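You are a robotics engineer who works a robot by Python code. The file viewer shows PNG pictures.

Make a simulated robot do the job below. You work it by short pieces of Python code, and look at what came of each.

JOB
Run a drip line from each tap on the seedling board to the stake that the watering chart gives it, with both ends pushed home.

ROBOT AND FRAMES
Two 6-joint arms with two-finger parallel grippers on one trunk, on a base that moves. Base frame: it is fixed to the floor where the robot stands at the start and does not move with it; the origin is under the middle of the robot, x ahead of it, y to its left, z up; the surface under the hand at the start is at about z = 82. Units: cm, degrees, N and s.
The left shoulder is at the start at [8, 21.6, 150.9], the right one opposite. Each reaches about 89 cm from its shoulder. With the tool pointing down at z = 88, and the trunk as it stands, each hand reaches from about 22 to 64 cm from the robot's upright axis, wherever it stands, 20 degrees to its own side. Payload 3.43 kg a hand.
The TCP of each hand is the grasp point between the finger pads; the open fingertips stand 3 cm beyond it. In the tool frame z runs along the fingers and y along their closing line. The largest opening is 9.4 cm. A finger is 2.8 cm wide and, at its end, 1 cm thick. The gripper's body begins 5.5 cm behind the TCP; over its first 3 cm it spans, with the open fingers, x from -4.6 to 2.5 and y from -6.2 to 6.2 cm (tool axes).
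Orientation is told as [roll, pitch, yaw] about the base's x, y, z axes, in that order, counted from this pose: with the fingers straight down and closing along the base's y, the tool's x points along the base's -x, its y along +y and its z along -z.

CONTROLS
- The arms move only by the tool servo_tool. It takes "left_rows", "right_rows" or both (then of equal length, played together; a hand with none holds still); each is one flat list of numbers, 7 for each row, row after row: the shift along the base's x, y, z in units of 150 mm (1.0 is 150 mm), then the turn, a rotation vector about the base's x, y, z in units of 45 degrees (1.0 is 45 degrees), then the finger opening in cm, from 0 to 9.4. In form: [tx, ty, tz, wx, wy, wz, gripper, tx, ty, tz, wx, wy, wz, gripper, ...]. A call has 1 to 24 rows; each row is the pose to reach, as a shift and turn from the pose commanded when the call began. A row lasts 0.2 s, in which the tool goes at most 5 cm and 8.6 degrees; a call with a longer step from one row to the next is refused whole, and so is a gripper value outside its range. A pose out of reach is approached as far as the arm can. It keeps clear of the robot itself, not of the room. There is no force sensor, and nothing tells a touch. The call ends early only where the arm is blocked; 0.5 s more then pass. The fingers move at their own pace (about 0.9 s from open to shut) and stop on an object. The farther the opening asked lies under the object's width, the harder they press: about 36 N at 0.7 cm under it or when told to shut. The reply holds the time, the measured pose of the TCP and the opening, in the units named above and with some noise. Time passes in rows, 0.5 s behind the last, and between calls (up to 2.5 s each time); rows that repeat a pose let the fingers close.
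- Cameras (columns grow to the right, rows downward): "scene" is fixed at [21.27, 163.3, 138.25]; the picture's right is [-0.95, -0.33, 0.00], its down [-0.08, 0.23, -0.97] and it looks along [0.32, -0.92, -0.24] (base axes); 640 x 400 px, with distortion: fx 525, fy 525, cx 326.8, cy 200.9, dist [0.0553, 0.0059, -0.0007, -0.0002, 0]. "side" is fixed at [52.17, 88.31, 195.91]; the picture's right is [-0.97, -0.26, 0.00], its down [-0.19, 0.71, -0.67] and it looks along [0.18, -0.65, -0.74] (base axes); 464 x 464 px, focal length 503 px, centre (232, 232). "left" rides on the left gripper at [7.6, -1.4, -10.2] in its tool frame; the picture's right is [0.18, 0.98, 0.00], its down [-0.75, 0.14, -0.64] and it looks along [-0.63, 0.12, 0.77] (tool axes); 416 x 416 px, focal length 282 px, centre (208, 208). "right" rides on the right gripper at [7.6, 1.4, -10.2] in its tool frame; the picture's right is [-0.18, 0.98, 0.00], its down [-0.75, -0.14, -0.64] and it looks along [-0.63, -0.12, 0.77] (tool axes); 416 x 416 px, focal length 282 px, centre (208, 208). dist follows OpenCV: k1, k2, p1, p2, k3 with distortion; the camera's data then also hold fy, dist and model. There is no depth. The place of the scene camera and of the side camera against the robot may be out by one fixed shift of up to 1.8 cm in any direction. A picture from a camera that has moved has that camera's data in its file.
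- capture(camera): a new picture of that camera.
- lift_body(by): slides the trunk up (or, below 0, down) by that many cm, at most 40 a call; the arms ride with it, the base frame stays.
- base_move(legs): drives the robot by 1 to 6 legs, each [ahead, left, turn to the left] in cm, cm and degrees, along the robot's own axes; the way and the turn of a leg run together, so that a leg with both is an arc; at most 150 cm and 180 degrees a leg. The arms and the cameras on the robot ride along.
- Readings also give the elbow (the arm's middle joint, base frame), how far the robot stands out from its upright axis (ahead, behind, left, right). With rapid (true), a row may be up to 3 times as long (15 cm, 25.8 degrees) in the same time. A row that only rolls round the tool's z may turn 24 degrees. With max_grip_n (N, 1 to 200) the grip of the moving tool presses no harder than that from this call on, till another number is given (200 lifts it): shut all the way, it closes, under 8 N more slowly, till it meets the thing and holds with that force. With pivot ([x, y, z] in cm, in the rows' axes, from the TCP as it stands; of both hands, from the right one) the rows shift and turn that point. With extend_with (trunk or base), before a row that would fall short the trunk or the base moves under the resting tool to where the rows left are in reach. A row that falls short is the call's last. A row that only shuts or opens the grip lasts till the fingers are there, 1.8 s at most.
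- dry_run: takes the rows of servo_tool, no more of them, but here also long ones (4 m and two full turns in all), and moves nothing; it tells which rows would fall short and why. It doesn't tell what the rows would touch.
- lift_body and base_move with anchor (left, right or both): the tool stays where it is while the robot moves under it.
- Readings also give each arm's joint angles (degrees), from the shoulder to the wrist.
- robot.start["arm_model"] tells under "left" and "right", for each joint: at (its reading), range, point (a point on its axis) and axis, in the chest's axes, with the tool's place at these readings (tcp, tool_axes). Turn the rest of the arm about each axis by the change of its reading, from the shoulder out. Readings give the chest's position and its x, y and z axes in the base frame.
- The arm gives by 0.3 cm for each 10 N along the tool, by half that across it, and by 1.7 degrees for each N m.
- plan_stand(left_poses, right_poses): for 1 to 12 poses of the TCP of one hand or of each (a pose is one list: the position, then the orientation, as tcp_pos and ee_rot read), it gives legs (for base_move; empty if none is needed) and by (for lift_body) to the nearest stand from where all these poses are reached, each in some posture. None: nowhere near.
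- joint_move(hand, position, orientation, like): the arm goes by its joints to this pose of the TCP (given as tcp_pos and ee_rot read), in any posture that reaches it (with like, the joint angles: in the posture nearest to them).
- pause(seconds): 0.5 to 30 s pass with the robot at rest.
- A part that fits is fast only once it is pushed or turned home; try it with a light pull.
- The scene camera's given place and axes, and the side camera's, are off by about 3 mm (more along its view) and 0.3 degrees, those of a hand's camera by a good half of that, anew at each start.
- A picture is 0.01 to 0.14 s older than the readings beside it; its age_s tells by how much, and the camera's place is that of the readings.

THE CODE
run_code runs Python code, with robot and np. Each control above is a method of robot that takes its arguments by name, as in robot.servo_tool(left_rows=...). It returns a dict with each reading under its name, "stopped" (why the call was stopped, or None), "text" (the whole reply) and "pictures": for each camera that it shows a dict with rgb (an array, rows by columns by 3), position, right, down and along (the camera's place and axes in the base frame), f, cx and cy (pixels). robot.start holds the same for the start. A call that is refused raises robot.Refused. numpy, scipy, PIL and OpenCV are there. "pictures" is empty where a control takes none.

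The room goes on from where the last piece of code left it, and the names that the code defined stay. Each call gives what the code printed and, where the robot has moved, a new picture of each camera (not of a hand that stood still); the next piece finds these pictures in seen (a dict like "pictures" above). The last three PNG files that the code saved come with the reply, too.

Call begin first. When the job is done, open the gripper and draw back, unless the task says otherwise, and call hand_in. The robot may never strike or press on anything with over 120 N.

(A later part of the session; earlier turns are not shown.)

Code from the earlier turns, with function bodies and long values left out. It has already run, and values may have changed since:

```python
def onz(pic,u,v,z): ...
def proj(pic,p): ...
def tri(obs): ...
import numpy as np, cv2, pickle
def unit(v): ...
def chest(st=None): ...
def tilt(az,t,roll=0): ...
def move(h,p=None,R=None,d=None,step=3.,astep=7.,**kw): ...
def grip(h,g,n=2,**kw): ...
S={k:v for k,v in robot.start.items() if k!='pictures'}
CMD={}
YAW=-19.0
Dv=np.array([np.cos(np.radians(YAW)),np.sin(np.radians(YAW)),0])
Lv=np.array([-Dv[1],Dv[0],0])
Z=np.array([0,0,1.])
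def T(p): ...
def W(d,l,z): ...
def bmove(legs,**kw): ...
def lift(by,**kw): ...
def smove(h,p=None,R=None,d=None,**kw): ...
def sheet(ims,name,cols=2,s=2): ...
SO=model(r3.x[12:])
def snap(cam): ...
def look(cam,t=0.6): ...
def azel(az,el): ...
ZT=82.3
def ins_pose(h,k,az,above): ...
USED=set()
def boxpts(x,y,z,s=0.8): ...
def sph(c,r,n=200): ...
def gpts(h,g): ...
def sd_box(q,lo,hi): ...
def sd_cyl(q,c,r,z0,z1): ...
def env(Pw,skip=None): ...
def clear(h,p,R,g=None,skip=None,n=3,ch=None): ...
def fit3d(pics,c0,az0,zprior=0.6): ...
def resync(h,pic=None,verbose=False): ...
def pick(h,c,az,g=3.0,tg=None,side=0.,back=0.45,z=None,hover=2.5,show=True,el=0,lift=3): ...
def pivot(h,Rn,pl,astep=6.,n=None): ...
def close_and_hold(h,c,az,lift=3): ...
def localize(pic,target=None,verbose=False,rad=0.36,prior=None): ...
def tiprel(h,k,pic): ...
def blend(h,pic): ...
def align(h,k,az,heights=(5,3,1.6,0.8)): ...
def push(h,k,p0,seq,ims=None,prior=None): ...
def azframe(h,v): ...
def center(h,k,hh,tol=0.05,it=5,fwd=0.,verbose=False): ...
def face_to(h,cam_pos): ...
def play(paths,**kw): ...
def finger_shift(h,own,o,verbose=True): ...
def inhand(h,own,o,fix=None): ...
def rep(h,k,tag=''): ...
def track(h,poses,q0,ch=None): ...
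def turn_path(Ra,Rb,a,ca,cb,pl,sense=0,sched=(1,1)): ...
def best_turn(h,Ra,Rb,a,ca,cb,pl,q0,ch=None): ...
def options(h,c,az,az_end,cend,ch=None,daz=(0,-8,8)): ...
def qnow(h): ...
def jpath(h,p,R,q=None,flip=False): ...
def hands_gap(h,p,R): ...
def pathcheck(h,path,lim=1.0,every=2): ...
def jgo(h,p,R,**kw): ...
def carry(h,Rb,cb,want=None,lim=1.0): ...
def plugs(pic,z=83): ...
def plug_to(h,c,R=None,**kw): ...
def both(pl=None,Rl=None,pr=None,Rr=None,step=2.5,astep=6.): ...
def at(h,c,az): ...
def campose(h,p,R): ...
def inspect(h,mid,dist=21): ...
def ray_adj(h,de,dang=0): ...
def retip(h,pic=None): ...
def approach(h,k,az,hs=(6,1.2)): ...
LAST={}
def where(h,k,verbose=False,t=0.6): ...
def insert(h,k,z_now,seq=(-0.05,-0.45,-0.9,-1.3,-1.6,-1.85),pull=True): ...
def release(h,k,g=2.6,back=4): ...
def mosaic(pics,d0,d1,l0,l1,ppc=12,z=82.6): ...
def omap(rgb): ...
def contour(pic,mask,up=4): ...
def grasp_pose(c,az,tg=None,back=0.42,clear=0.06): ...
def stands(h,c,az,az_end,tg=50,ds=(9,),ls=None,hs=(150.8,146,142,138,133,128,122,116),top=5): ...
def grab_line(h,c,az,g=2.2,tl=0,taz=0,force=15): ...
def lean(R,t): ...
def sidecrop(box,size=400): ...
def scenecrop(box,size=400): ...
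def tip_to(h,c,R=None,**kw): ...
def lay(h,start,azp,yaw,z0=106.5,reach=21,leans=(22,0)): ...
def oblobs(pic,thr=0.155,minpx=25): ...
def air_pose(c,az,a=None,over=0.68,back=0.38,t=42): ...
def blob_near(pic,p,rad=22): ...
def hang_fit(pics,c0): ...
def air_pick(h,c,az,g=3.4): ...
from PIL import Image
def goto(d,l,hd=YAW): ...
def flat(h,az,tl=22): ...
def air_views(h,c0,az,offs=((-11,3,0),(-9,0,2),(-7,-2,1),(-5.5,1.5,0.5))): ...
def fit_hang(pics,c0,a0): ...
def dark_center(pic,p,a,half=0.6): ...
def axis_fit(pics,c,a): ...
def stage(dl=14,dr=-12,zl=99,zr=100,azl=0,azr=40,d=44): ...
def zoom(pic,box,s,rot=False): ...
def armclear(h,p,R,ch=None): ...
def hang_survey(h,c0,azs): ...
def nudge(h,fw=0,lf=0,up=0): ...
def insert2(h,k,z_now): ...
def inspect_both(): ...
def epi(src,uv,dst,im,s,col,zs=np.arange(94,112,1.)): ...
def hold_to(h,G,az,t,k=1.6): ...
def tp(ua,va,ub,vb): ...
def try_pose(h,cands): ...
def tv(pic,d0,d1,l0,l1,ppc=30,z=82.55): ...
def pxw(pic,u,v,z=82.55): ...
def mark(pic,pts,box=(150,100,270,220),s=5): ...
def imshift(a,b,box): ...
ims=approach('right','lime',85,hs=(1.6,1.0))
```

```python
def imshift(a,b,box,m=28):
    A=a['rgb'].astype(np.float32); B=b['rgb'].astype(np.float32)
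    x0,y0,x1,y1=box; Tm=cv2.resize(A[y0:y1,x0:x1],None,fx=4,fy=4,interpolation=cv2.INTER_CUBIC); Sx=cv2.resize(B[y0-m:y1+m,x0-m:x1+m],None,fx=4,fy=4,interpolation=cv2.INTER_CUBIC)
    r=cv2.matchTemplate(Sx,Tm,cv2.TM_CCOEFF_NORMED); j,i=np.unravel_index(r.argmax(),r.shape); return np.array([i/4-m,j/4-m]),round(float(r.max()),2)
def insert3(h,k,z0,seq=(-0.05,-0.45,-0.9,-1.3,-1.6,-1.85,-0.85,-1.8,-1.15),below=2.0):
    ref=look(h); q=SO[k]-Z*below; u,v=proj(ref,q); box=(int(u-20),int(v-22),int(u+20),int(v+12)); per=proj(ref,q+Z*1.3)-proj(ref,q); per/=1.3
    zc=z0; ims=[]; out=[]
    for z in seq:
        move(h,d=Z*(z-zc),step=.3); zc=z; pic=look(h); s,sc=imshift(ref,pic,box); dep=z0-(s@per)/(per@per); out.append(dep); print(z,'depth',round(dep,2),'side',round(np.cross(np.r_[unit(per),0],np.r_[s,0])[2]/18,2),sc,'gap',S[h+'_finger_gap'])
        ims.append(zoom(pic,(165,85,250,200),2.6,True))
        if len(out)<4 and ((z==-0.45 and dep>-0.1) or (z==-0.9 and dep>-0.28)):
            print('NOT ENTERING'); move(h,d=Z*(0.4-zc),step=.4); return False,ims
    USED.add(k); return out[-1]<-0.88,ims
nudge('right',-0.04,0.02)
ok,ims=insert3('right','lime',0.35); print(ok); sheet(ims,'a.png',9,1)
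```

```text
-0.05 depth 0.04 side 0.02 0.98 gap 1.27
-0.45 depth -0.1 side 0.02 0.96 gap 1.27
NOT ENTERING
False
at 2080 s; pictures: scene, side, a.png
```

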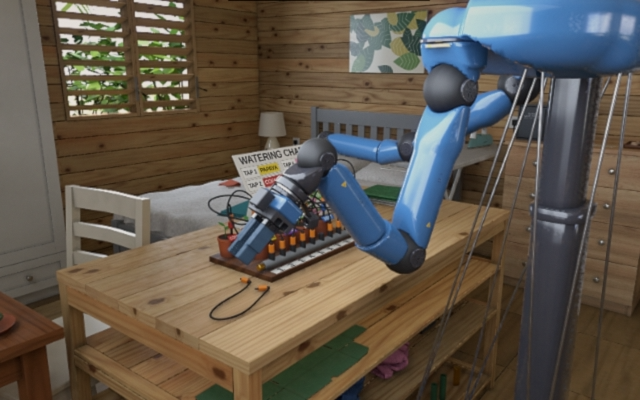

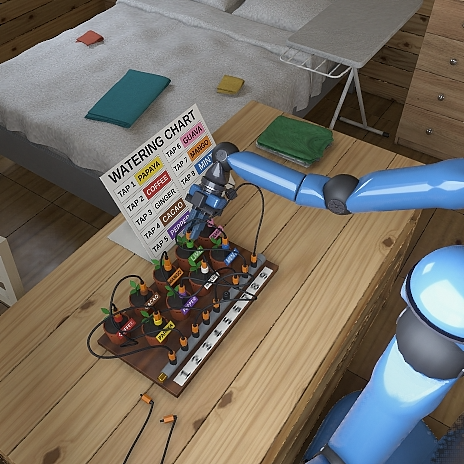

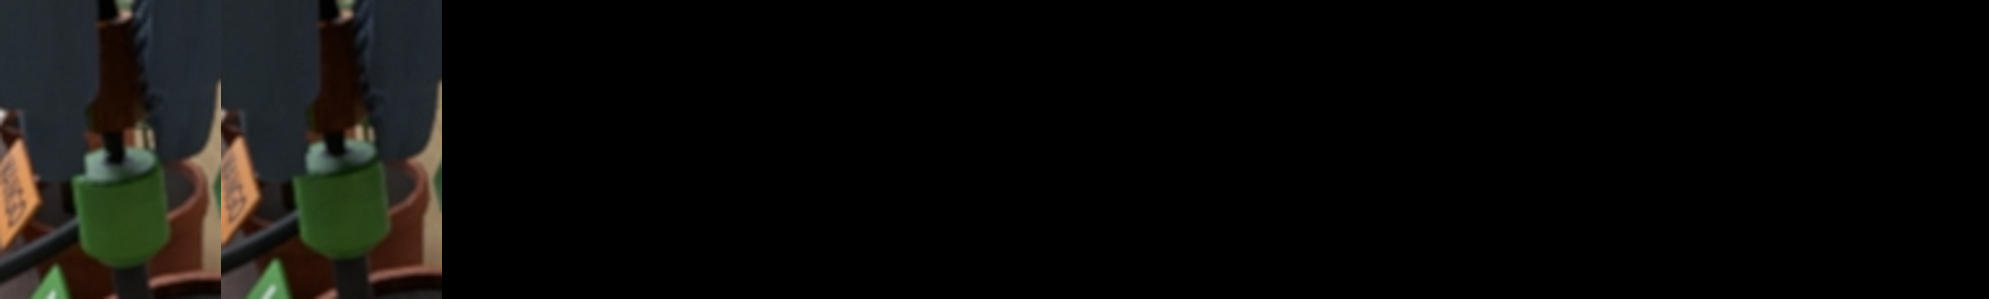

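```python
def push_log(h,k,zc,seq,ref=None,below=2.0):
    ref=ref or look(h); q=SO[k]-Z*below; u,v=proj(ref,q); box=(int(u-20),int(v-22),int(u+20),int(v+12)); per=(proj(ref,q+Z*1.3)-proj(ref,q))/1.3; ims=[]
    for z in seq:
        move(h,d=Z*(z-zc),step=.3); zc=z; pic=look(h); s,sc=imshift(ref,pic,box); print(z,'travel',round((s@per)/(per@per),2),'side',round(np.cross(np.r_[unit(per),0],np.r_[s,0])[2]/18,2),sc,'gap',S[h+'_finger_gap'])
        ims.append(zoom(pic,(180,100,235,165),7,True))
    return ref,zc,ims
ref,zc,ims=push_log('right','lime',0.4,(-0.05,-0.45,-0.85)); sheet([zoom(ref,(180,100,235,165),7,True)]+ims,'a.png',4,1)
```

```text
-0.05 travel 0.34 side -0.01 0.95 gap 1.27
-0.45 travel 0.56 side 0.04 0.92 gap 1.27
-0.85 travel 0.68 side 0.04 0.89 gap 1.27
at 2088 s; pictures: scene, right, side, a.png
```

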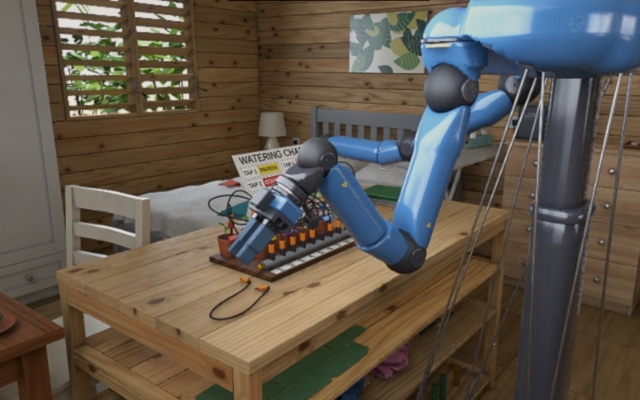

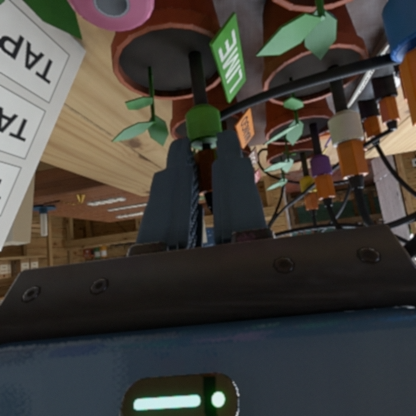

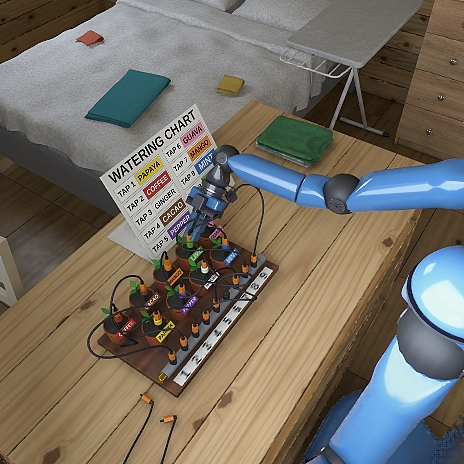

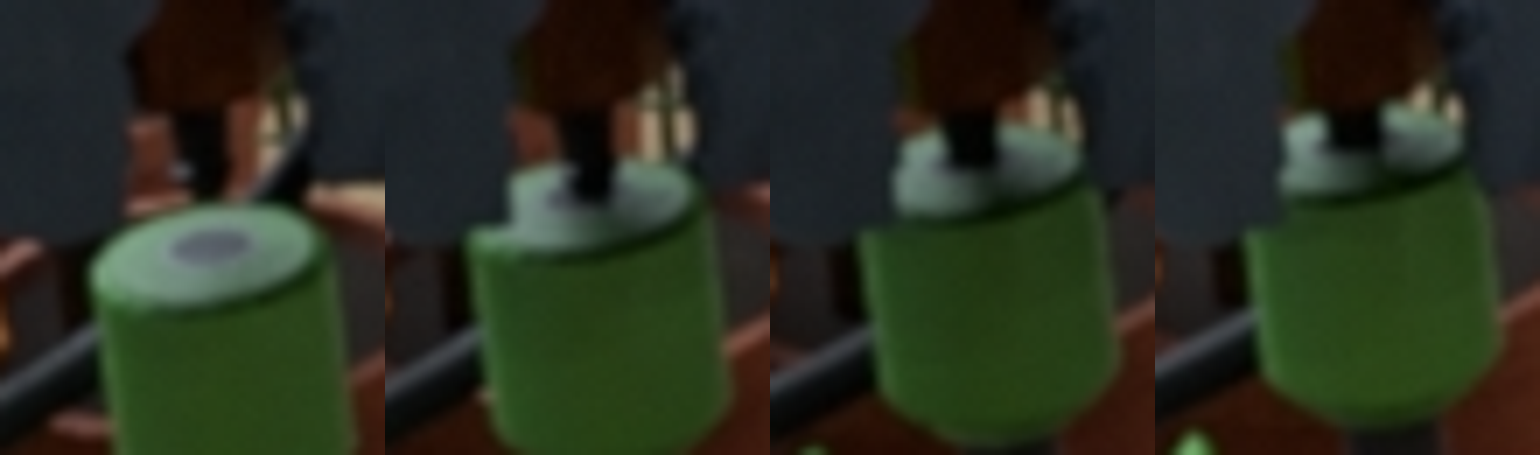

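```python
ref,zc,ims=push_log('right','lime',zc,(-1.3,-1.6,-1.9,-2.1,-0.95,-1.9,-1.2),ref); sheet(ims[:5],'a.png',5,1)
```

```text
-1.3 travel 0.77 side 0.04 0.85 gap 1.27
-1.6 travel 1.02 side 0.03 0.83 gap 1.27
-1.9 travel 1.02 side 0.03 0.82 gap 1.27
-2.1 travel 1.01 side 0.03 0.81 gap 1.27
-0.95 travel 1.08 side 0.05 0.85 gap 1.27
-1.9 travel 1.02 side 0.03 0.81 gap 1.27
-1.2 travel 1.07 side 0.05 0.84 gap 1.27
at 2097 s; pictures: scene, right, side, a.png
```

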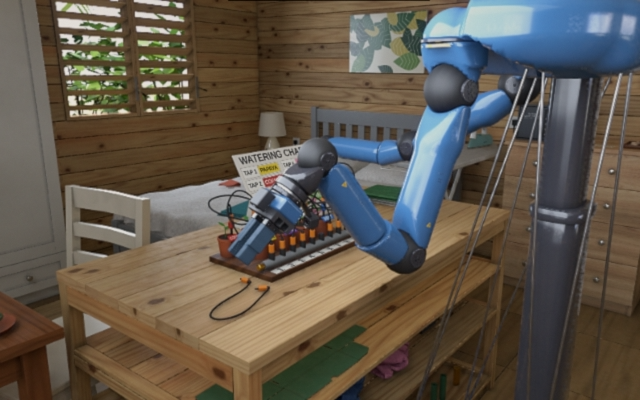

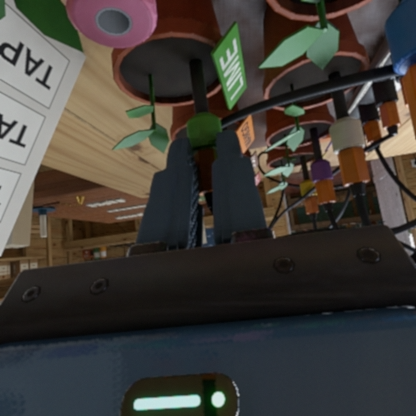

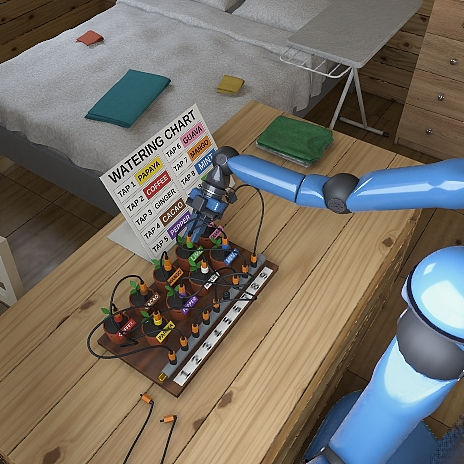

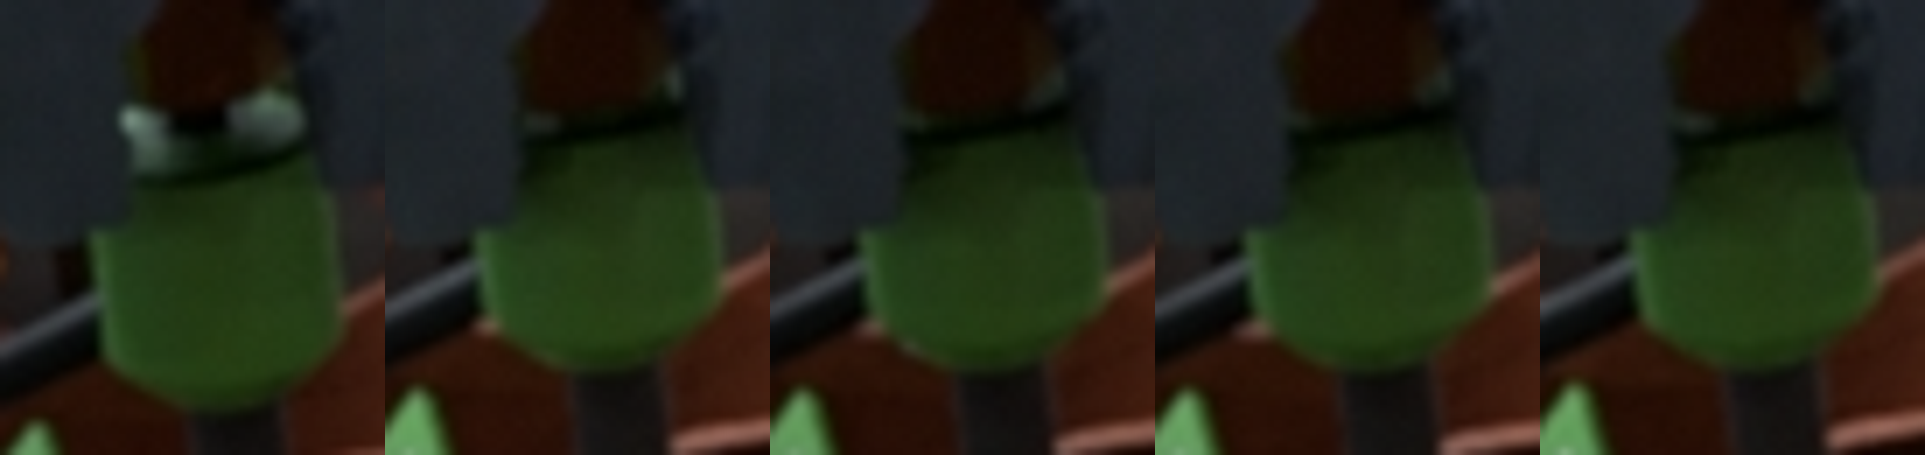

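```python
grip('right',1.9,n=3); move('right',d=Z*0.75-azel(YAW+85,0)*0.12,step=.4); a=look('right')
print(grip('right',0,n=4)); ref2,zc,ims=push_log('right','lime',0,(-0.5,-0.85,-1.05,0.15,-0.8,-0.1),below=1.4)
sheet([zoom(a,(180,100,235,165),7,True),zoom(ref2,(180,100,235,165),7,True),ims[2],ims[3],ims[5]],'a.png',5,1)
```

```text
1.28
-0.5 travel -0.03 side -0.0 0.99 gap 1.28
-0.85 travel 0.0 side 0.0 0.97 gap 1.28
-1.05 travel 0.0 side 0.0 0.97 gap 1.28
0.15 travel 0.06 side 0.01 0.99 gap 1.28
-0.8 travel 0.01 side 0.0 0.98 gap 1.28
-0.1 travel 0.04 side 0.02 0.99 gap 1.28
at 2110 s; pictures: scene, right, side, a.png
```

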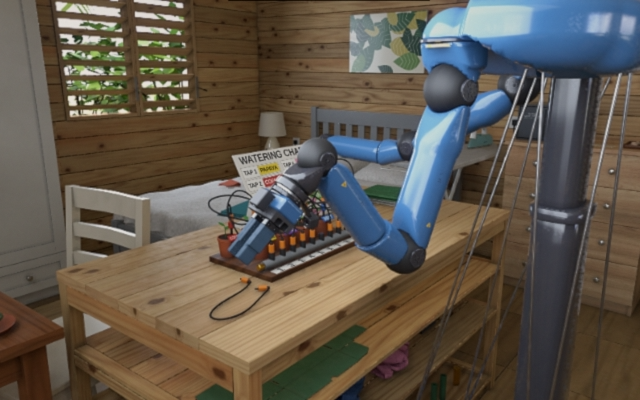

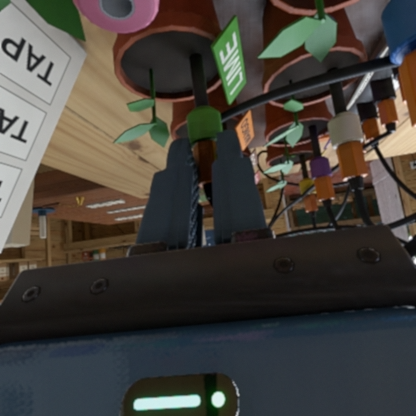

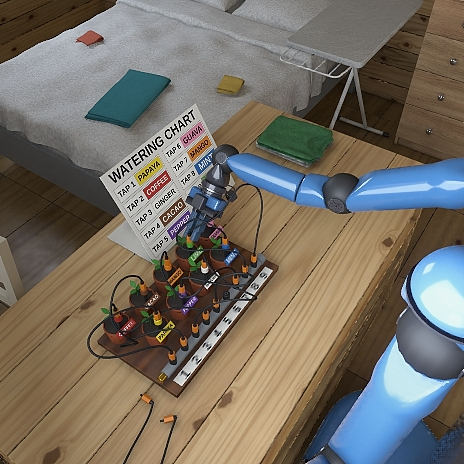

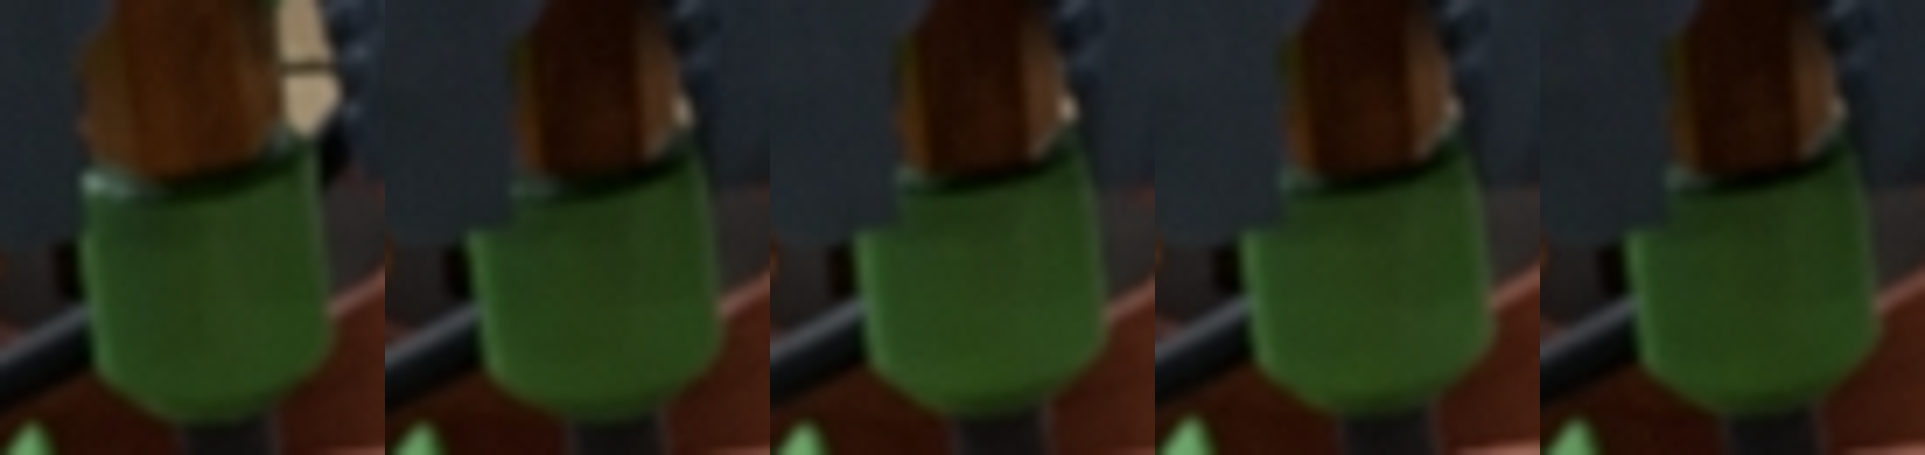

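```python
USED.add('lime'); USED.discard(6)
grip('right',2.6,n=2); move('right',d=-CMD['right'][1][:,2]*3,step=1.0); pic=resync('right'); im=zoom(pic,(160,80,260,190),5,True)
smove('right',d=-azel(YAW+88,0)*8+Z*0.5,step=1.5); s1=sidecrop((160,160,320,320),550)
smove('right',d=-azel(YAW+88,0)*12+Z*1,step=1.5); pr=look('right'); s2=sidecrop((160,160,320,320),550)
sheet([im,s1,s2],'a.png',3,1)
```

```text
at 2118 s; pictures: scene, right, side, a.png
```

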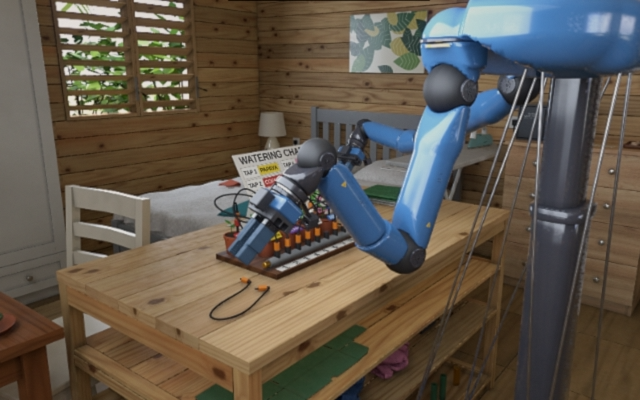

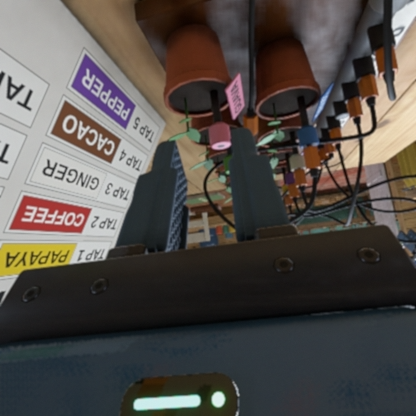

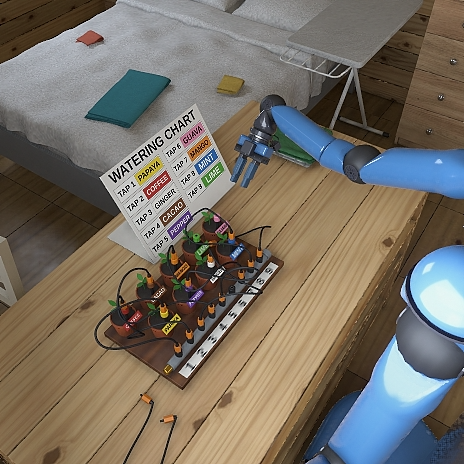

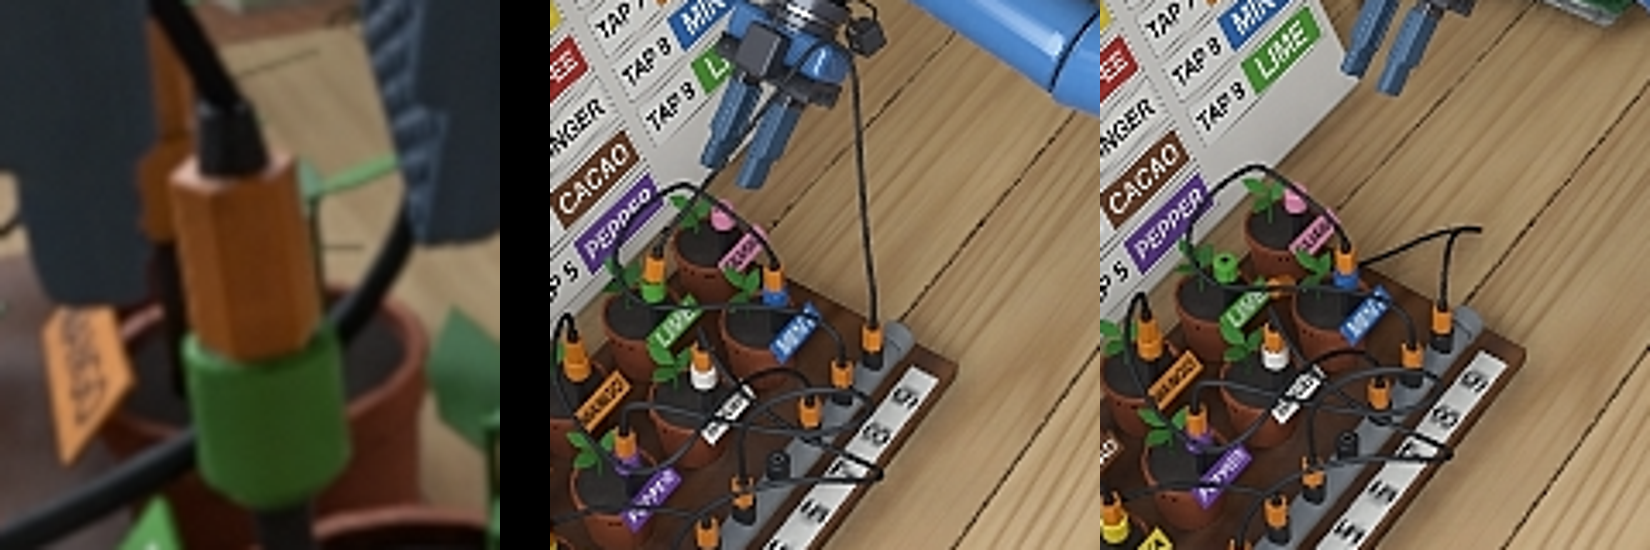

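```python
USED.discard('lime'); sd=snap('side'); sc=snap('scene')
zoom(sd,(90,190,300,400),5).save('a.png')
for nm,old,new in (('front-left',(177.2,396.5),(182.3,389.3)),('front-right',(279,267),(284,262)),('back-left',(98,342),(104.5,335))):
    print(nm,T(onz(sd,*old,83.5)).round(1),T(onz(sd,*new,83.5)).round(1))
grip('right',9.4,n=1); pr=look('right'); zoom(pr,(108,0,416,240),3.5,True).save('b.png')
```

```text
front-left [59.6 65.6 83.5] [59.7 63.5 83.5]
front-right [59.5 19.1 83.5] [59.2 16.7 83.5]
back-left [85.1 65.5 83.5] [85.1 63.1 83.5]
at 2120 s; pictures: scene, right, side, a.png, b.png
```

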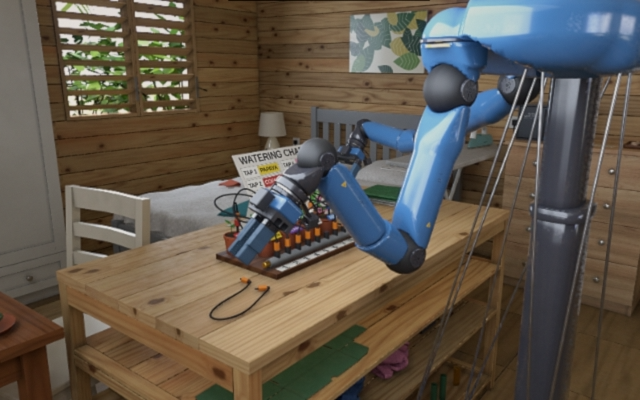

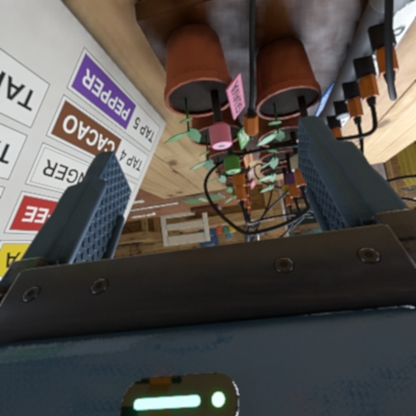

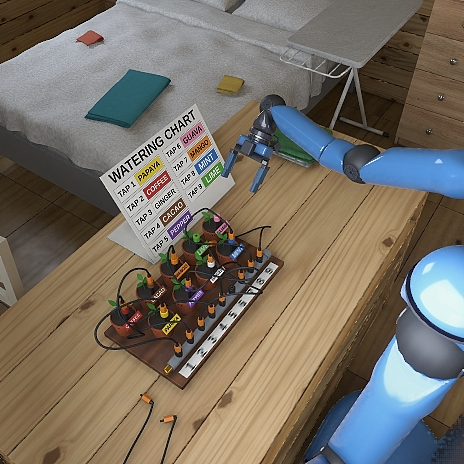

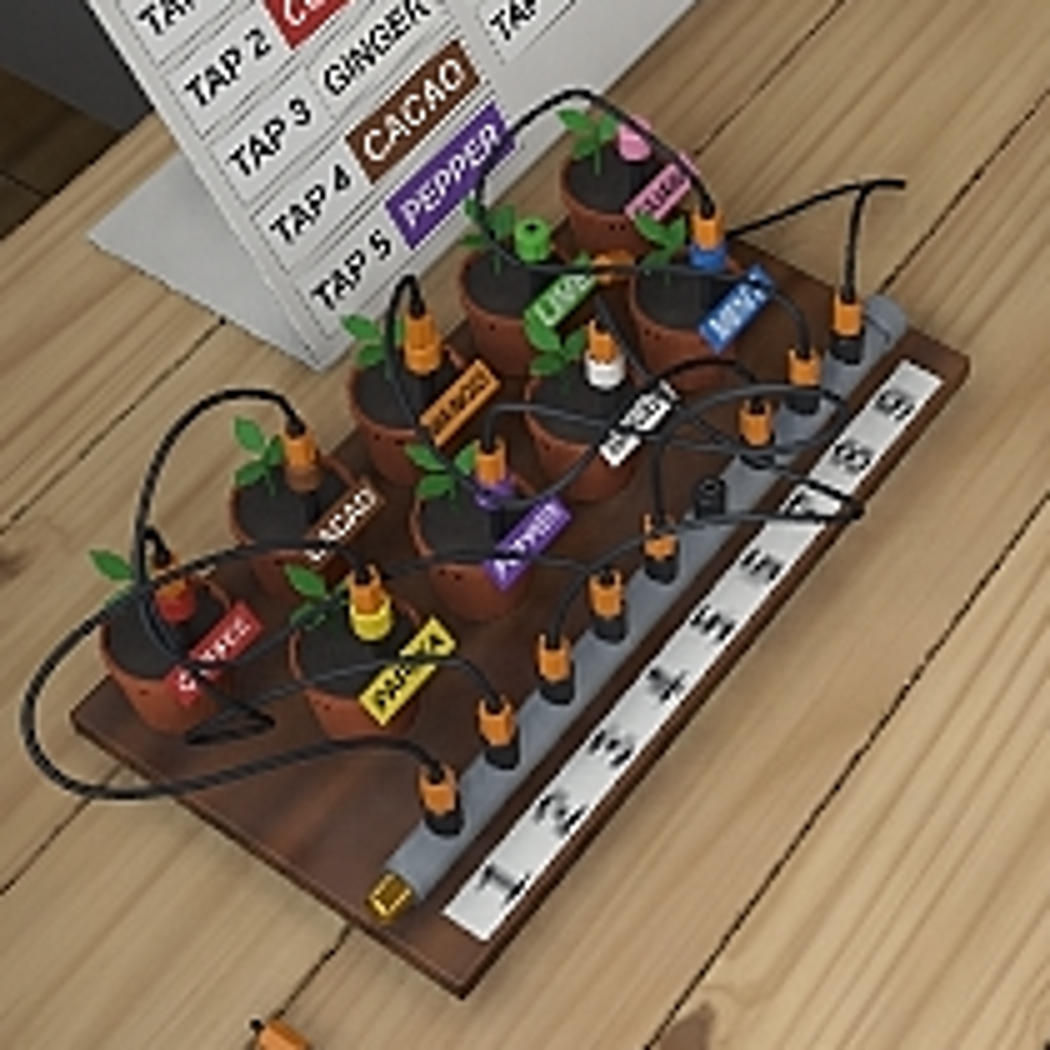

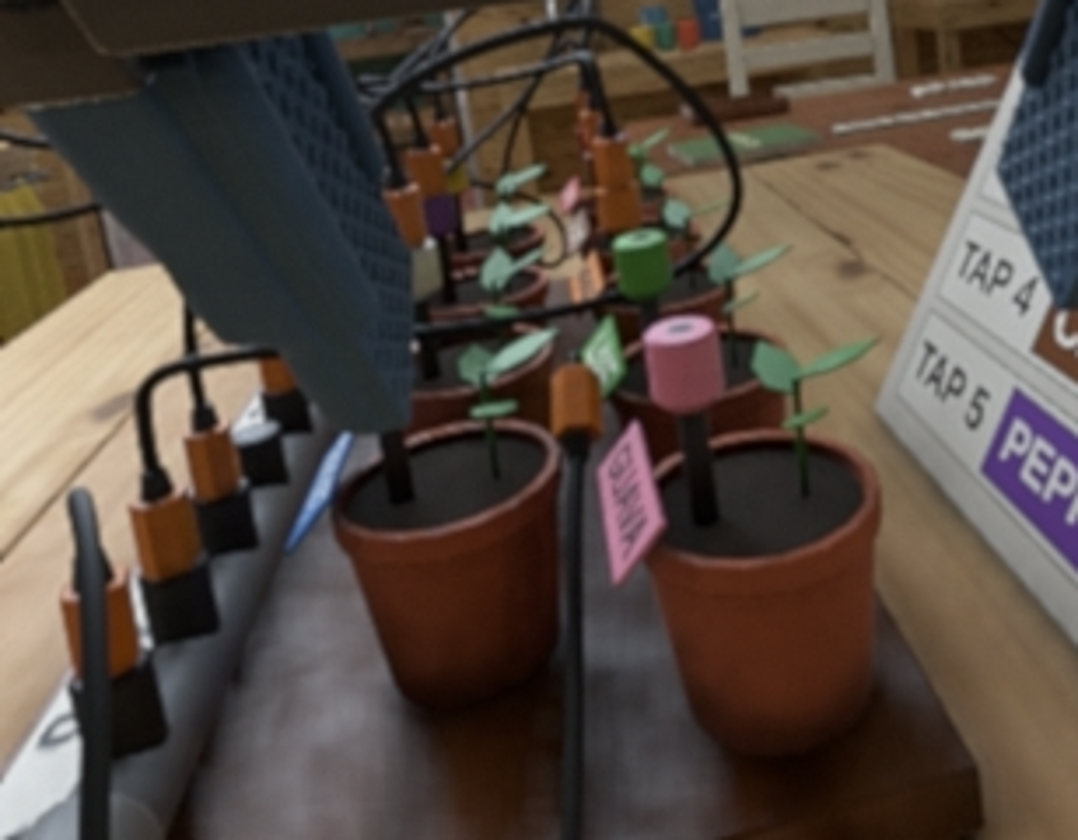

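```python
SO0={k:v.copy() for k,v in SO.items()}
for k in SO: SO[k]=SO0[k]-Lv*2.3-Dv*0.1
BSH=np.array([-0.1,-2.3,0])
def env(Pw,skip=None):
    q=np.c_[Pw@Dv,Pw@Lv,Pw[:,2]]; o={}
    o['table']=sd_box(q,(36,-49,60),(111,98,ZT)); o['board']=sd_box(q-BSH,(59.5,17.5,80),(85.5,64.5,84.0)); o['pipe']=sd_box(q-BSH,(63.8,19,80),(66.7,64.5,86.4))
    for k,c in SO.items():
        t=T(c); top=t[2]+(3.0 if k in USED else 0)
        if k!=skip: o[k]=sd_cyl(q,t,0.95,84,top)
        if isinstance(k,str): o['pot '+k]=np.minimum(sd_cyl(q,t+[0.8,0,0],3.5,84,90.6),sd_box(q,t+[-3.8,-2.7,-4.5],t+[-2,2.7,-2.3]))
    n=unit([26.5,0,-14.5]); u=unit([14.5,0,26.5]); w=q-[90,0,82.3]
    o['chart']=np.minimum(sd_box(np.c_[w@n,q[:,1],w@u],(-.3,-3.5,0),(.3,38.5,30.5)),sd_box(q,(90,-3.5,80),(109,38.5,82.8)))
    o['cloth']=sd_box(q,(70,-48,80),(98,-24,86.5))
    return o
smove('right',d=Z*6,step=1.5); pa=look('right')
lift(14); resync('left'); resync('right')
smove('right',W(66,-4,116),tilt(YAW+40,45,0),step=2.5)
goto(8,2)
smove('right',W(58,-16,101),tilt(YAW+50,35,0),step=2.5); pb=look('right')
smove('right',W(55,-2,101),tilt(YAW+20,30,0),step=2.5); pc=look('right'); sc=snap('scene')
sheet([zoom(x,(0,0,416,250),2.2,True) for x in (pb,pc)],'a.png',2,1); zoom(sc,(290,180,390,250),8).save('b.png')
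```

```text
base [8.27, -0.67, -18.8] [8.04 2.06 0.  ]
at 2137 s; pictures: scene, right, left, side, a.png, b.png
```

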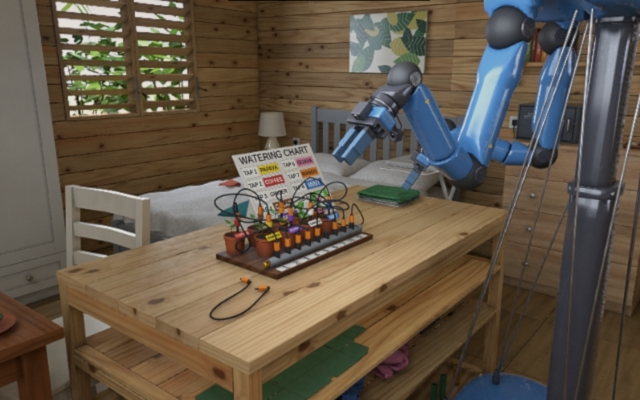

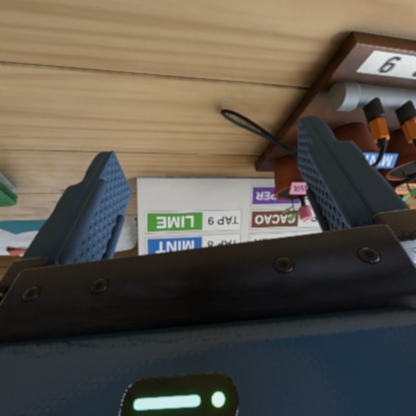

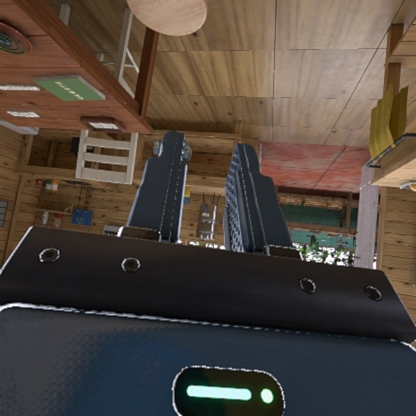

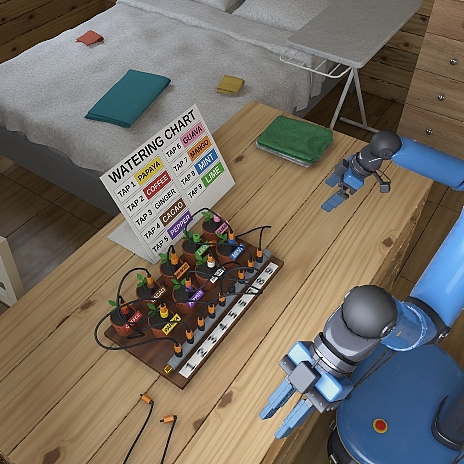

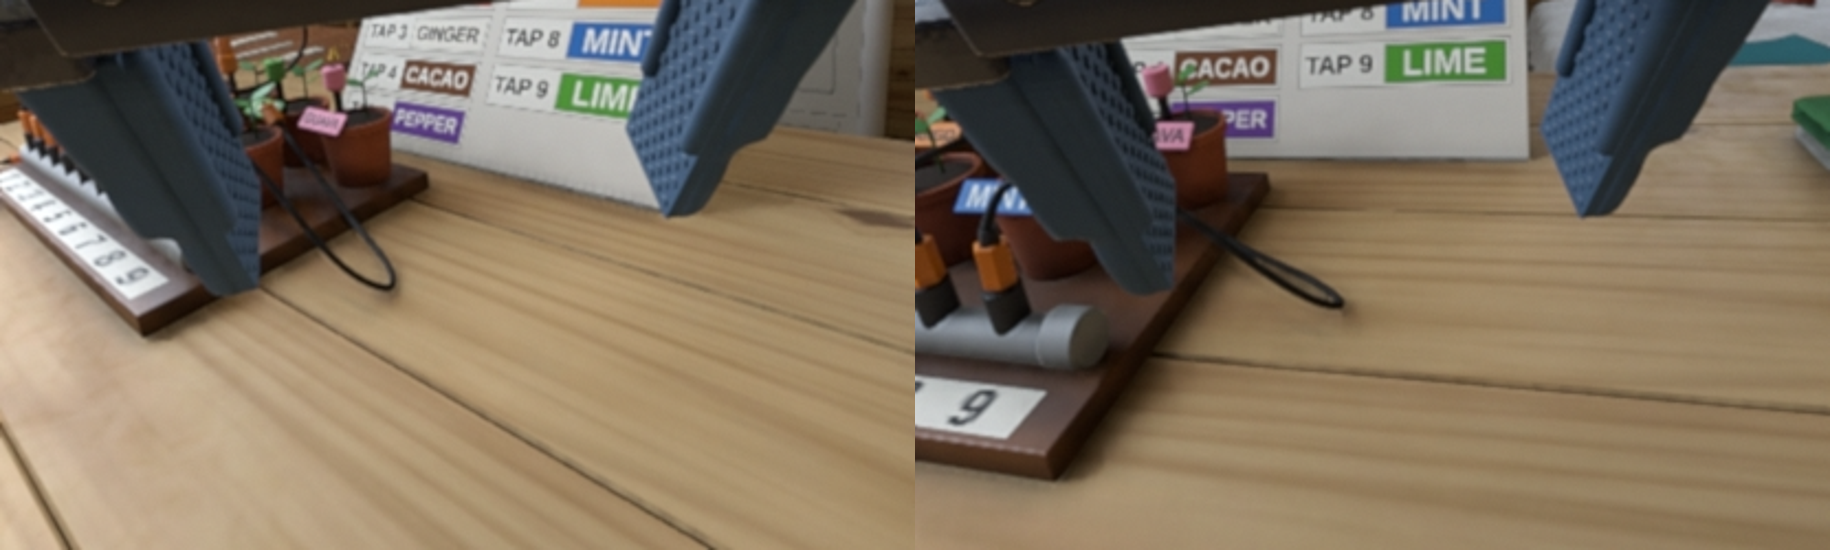

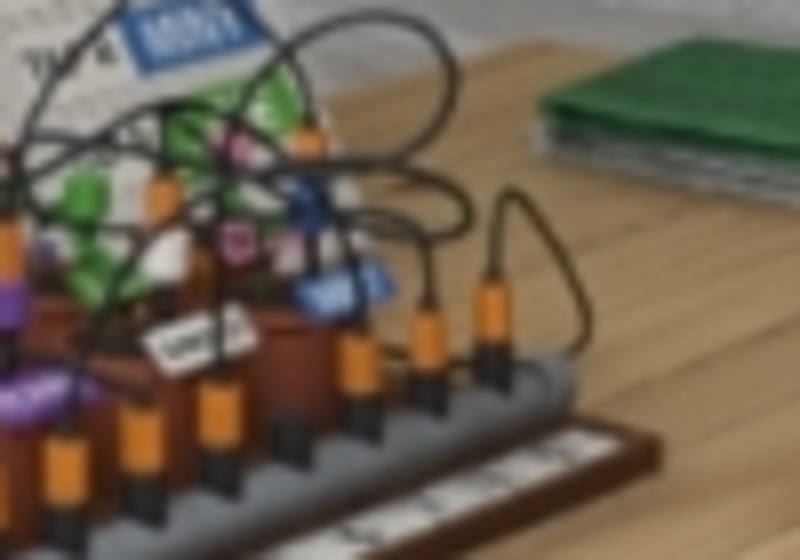

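```python
ap,e=tri([(pb,238,120.5),(pc,222,112.3)]); print(T(ap),e)
smove('right',W(54,-18,104),tilt(YAW+20,42,0),step=2.5)
goto(8,-12)
b=T(np.r_[S['robot x, y, heading'][:2],0])
jgo('left',W(62,10,118),tilt(YAW,42,0)); grip('left',9.4,n=1)
smove('left',W(64,4,104),tilt(YAW,20,0),step=2.5); lift(-7); resync('right'); pl=resync('left')
print(armclear('left',ap+Z*3,tilt(YAW,10,0)))
mosaic([pl],62,84,-2,22,ppc=30,z=83).save('a.png')
```

```text
[71.83  5.22 82.39] [array([ 0.1, -0.6]), array([0. , 0.7])]
base [3.93, -14.09, -18.8] [  8.3  -12.04   0.  ]
left path: clear (20.5, 'finger', 'mint') hands 31.7 tip z min 114.8
([-5.0, 29.0, 0.0, 57.0, -1.0, -77.0, 5.0], 38, 'elbow', [37.0, 8.0, 111.0], 'wrist', [68.0, 5.0, 106.0], 'pot guava', 14.6)
at 2152 s; pictures: scene, right, left, side, a.png
```

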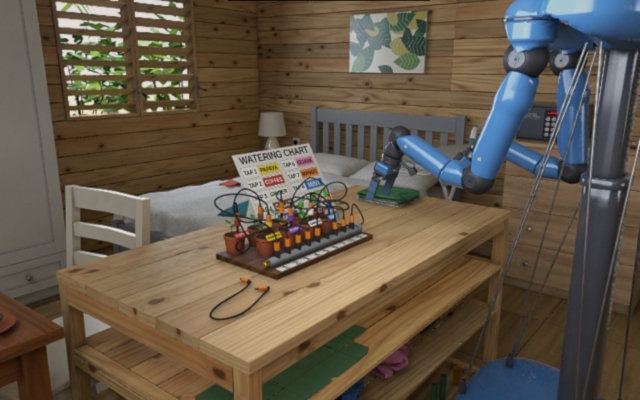

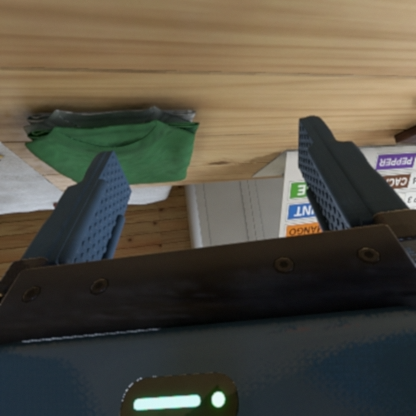

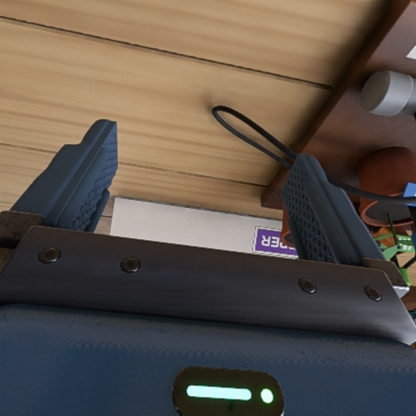

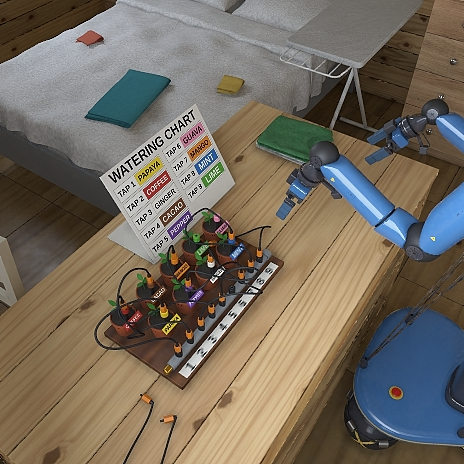

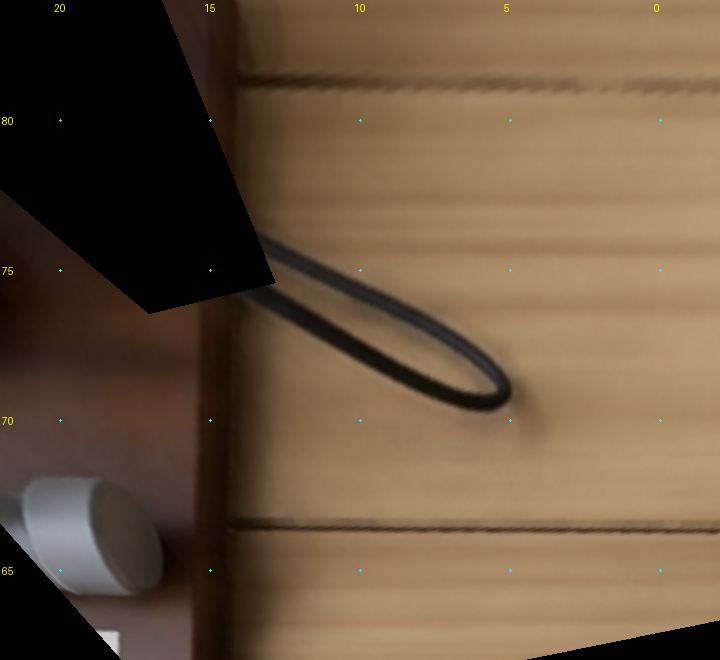

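```python
print(tri([(pl,213,111),(pc,222,112.3),(pb,238,120.5)])[0]@np.c_[Dv,Lv,Z])
R=tilt(YAW,5,0); smove('left',W(70.7,5.4,91.5),R,step=2); grip('left',4.0,n=1); pd=look('left'); sd=snap('side')
sheet([mark(pd,[W(70.7,5.4,82.6)],box=(130,20,310,200),s=4),zoom(sd,(235,190,295,250),12)],'a.png',2,1)
```

```text
[71.69  5.14 82.45]
at 2155 s; pictures: scene, left, side, a.png
```

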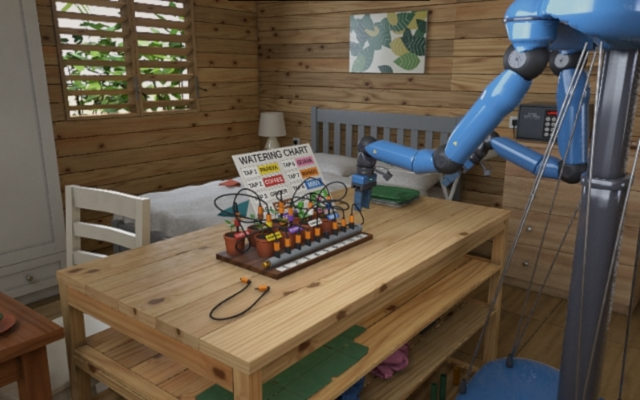

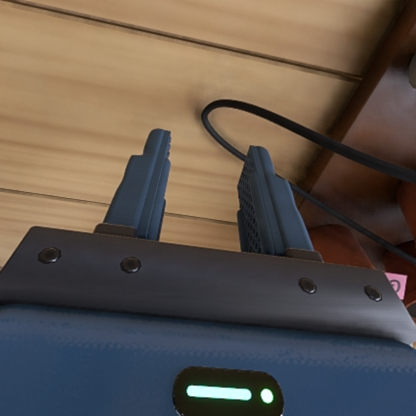

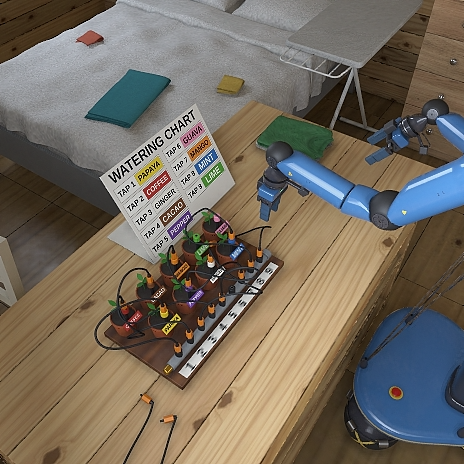

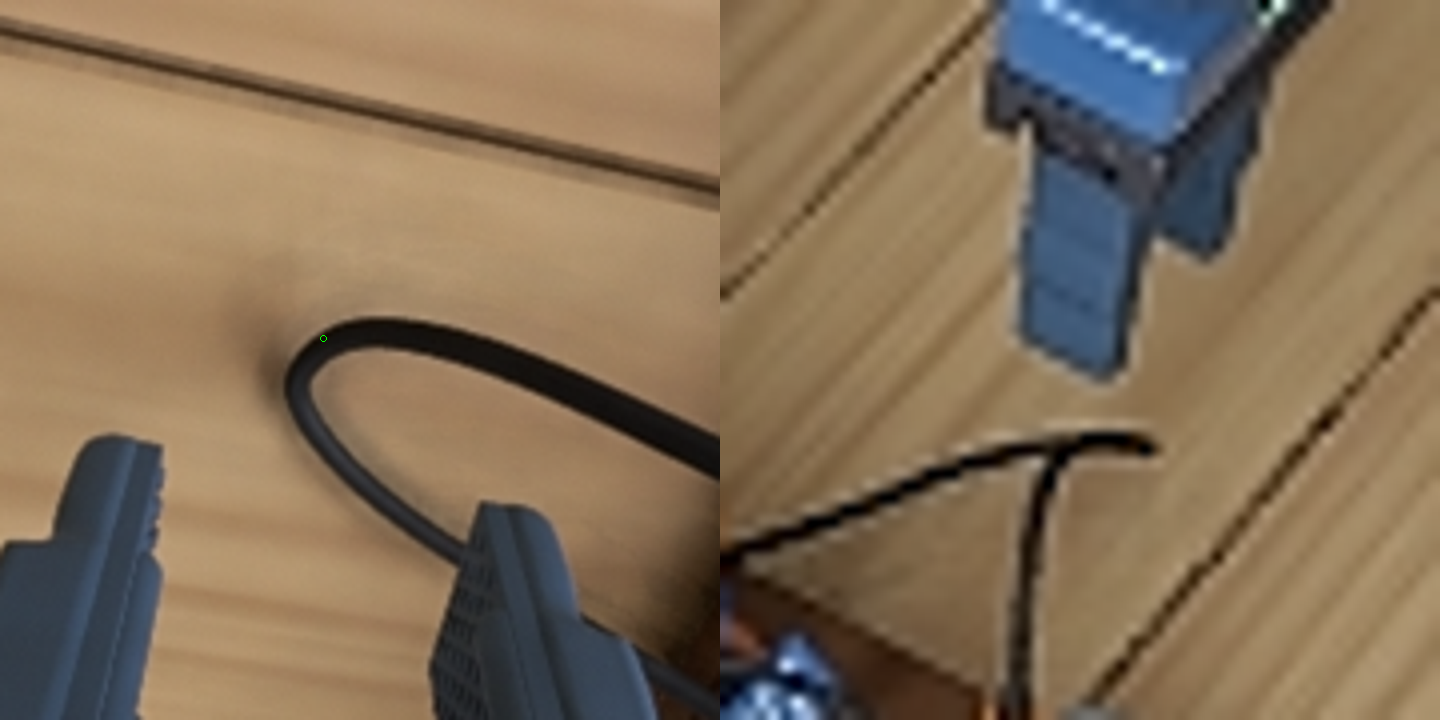

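```python
ims=grab_line('left',W(71.6,5.35,82.55),YAW,g=2.6,force=15)
move('left',d=Z*4-Lv*1,step=1); a=look('left'); print(S['left_finger_gap']); ims.append(sidecrop((180,170,320,310),300))
sheet(ims,'a.png',4,1)
```

```text
gap 0.45 0.45 [ 0.05  0.03 -0.12]
0.45
at 2166 s; pictures: scene, left, side, a.png
```

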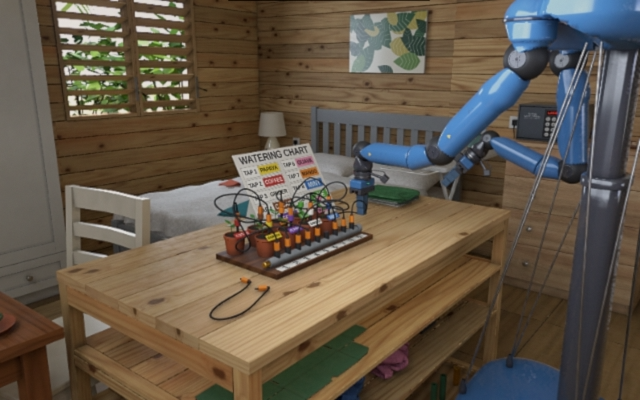

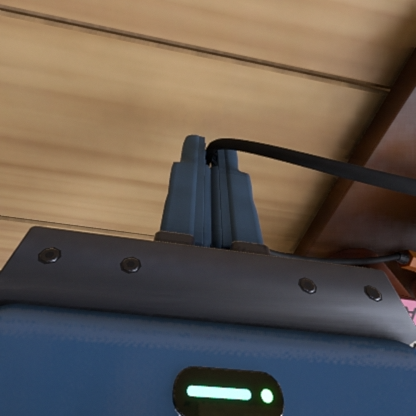

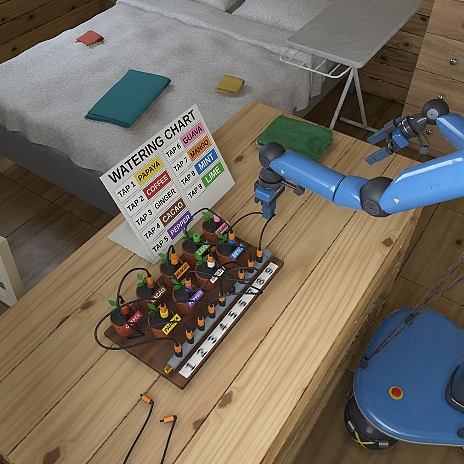

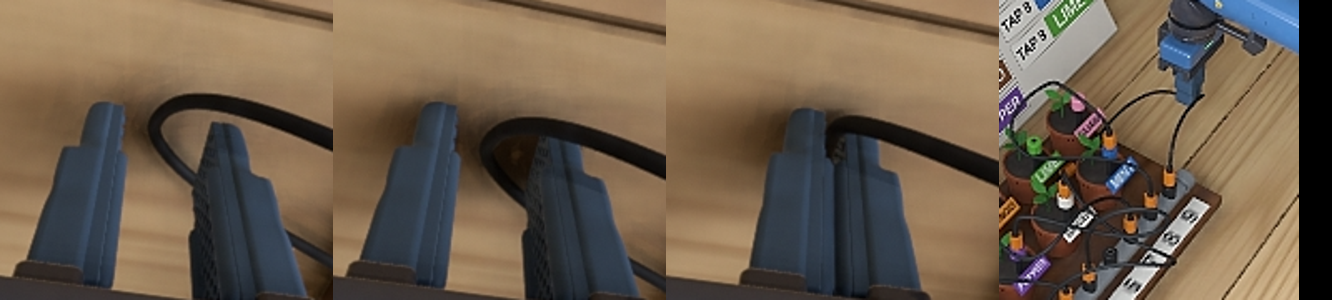

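```python
ims=[]
lift(6); resync('left'); resync('right')
for d,l,z,t in ((71.5,3,96,5),(70,4,103,10),(68,6,106,15)):
    tip_to('left',W(d,l,z),tilt(YAW,t,0),step=1.2); look('left'); ims.append(sidecrop((180,150,320,290),500)); print(S['left_finger_gap'])
sheet(ims,'a.png',3,1); scenecrop((290,150,410,250),600).save('b.png')
```

```text
0.45
0.48
0.48
at 2175 s; pictures: scene, right, left, side, a.png, b.png
```

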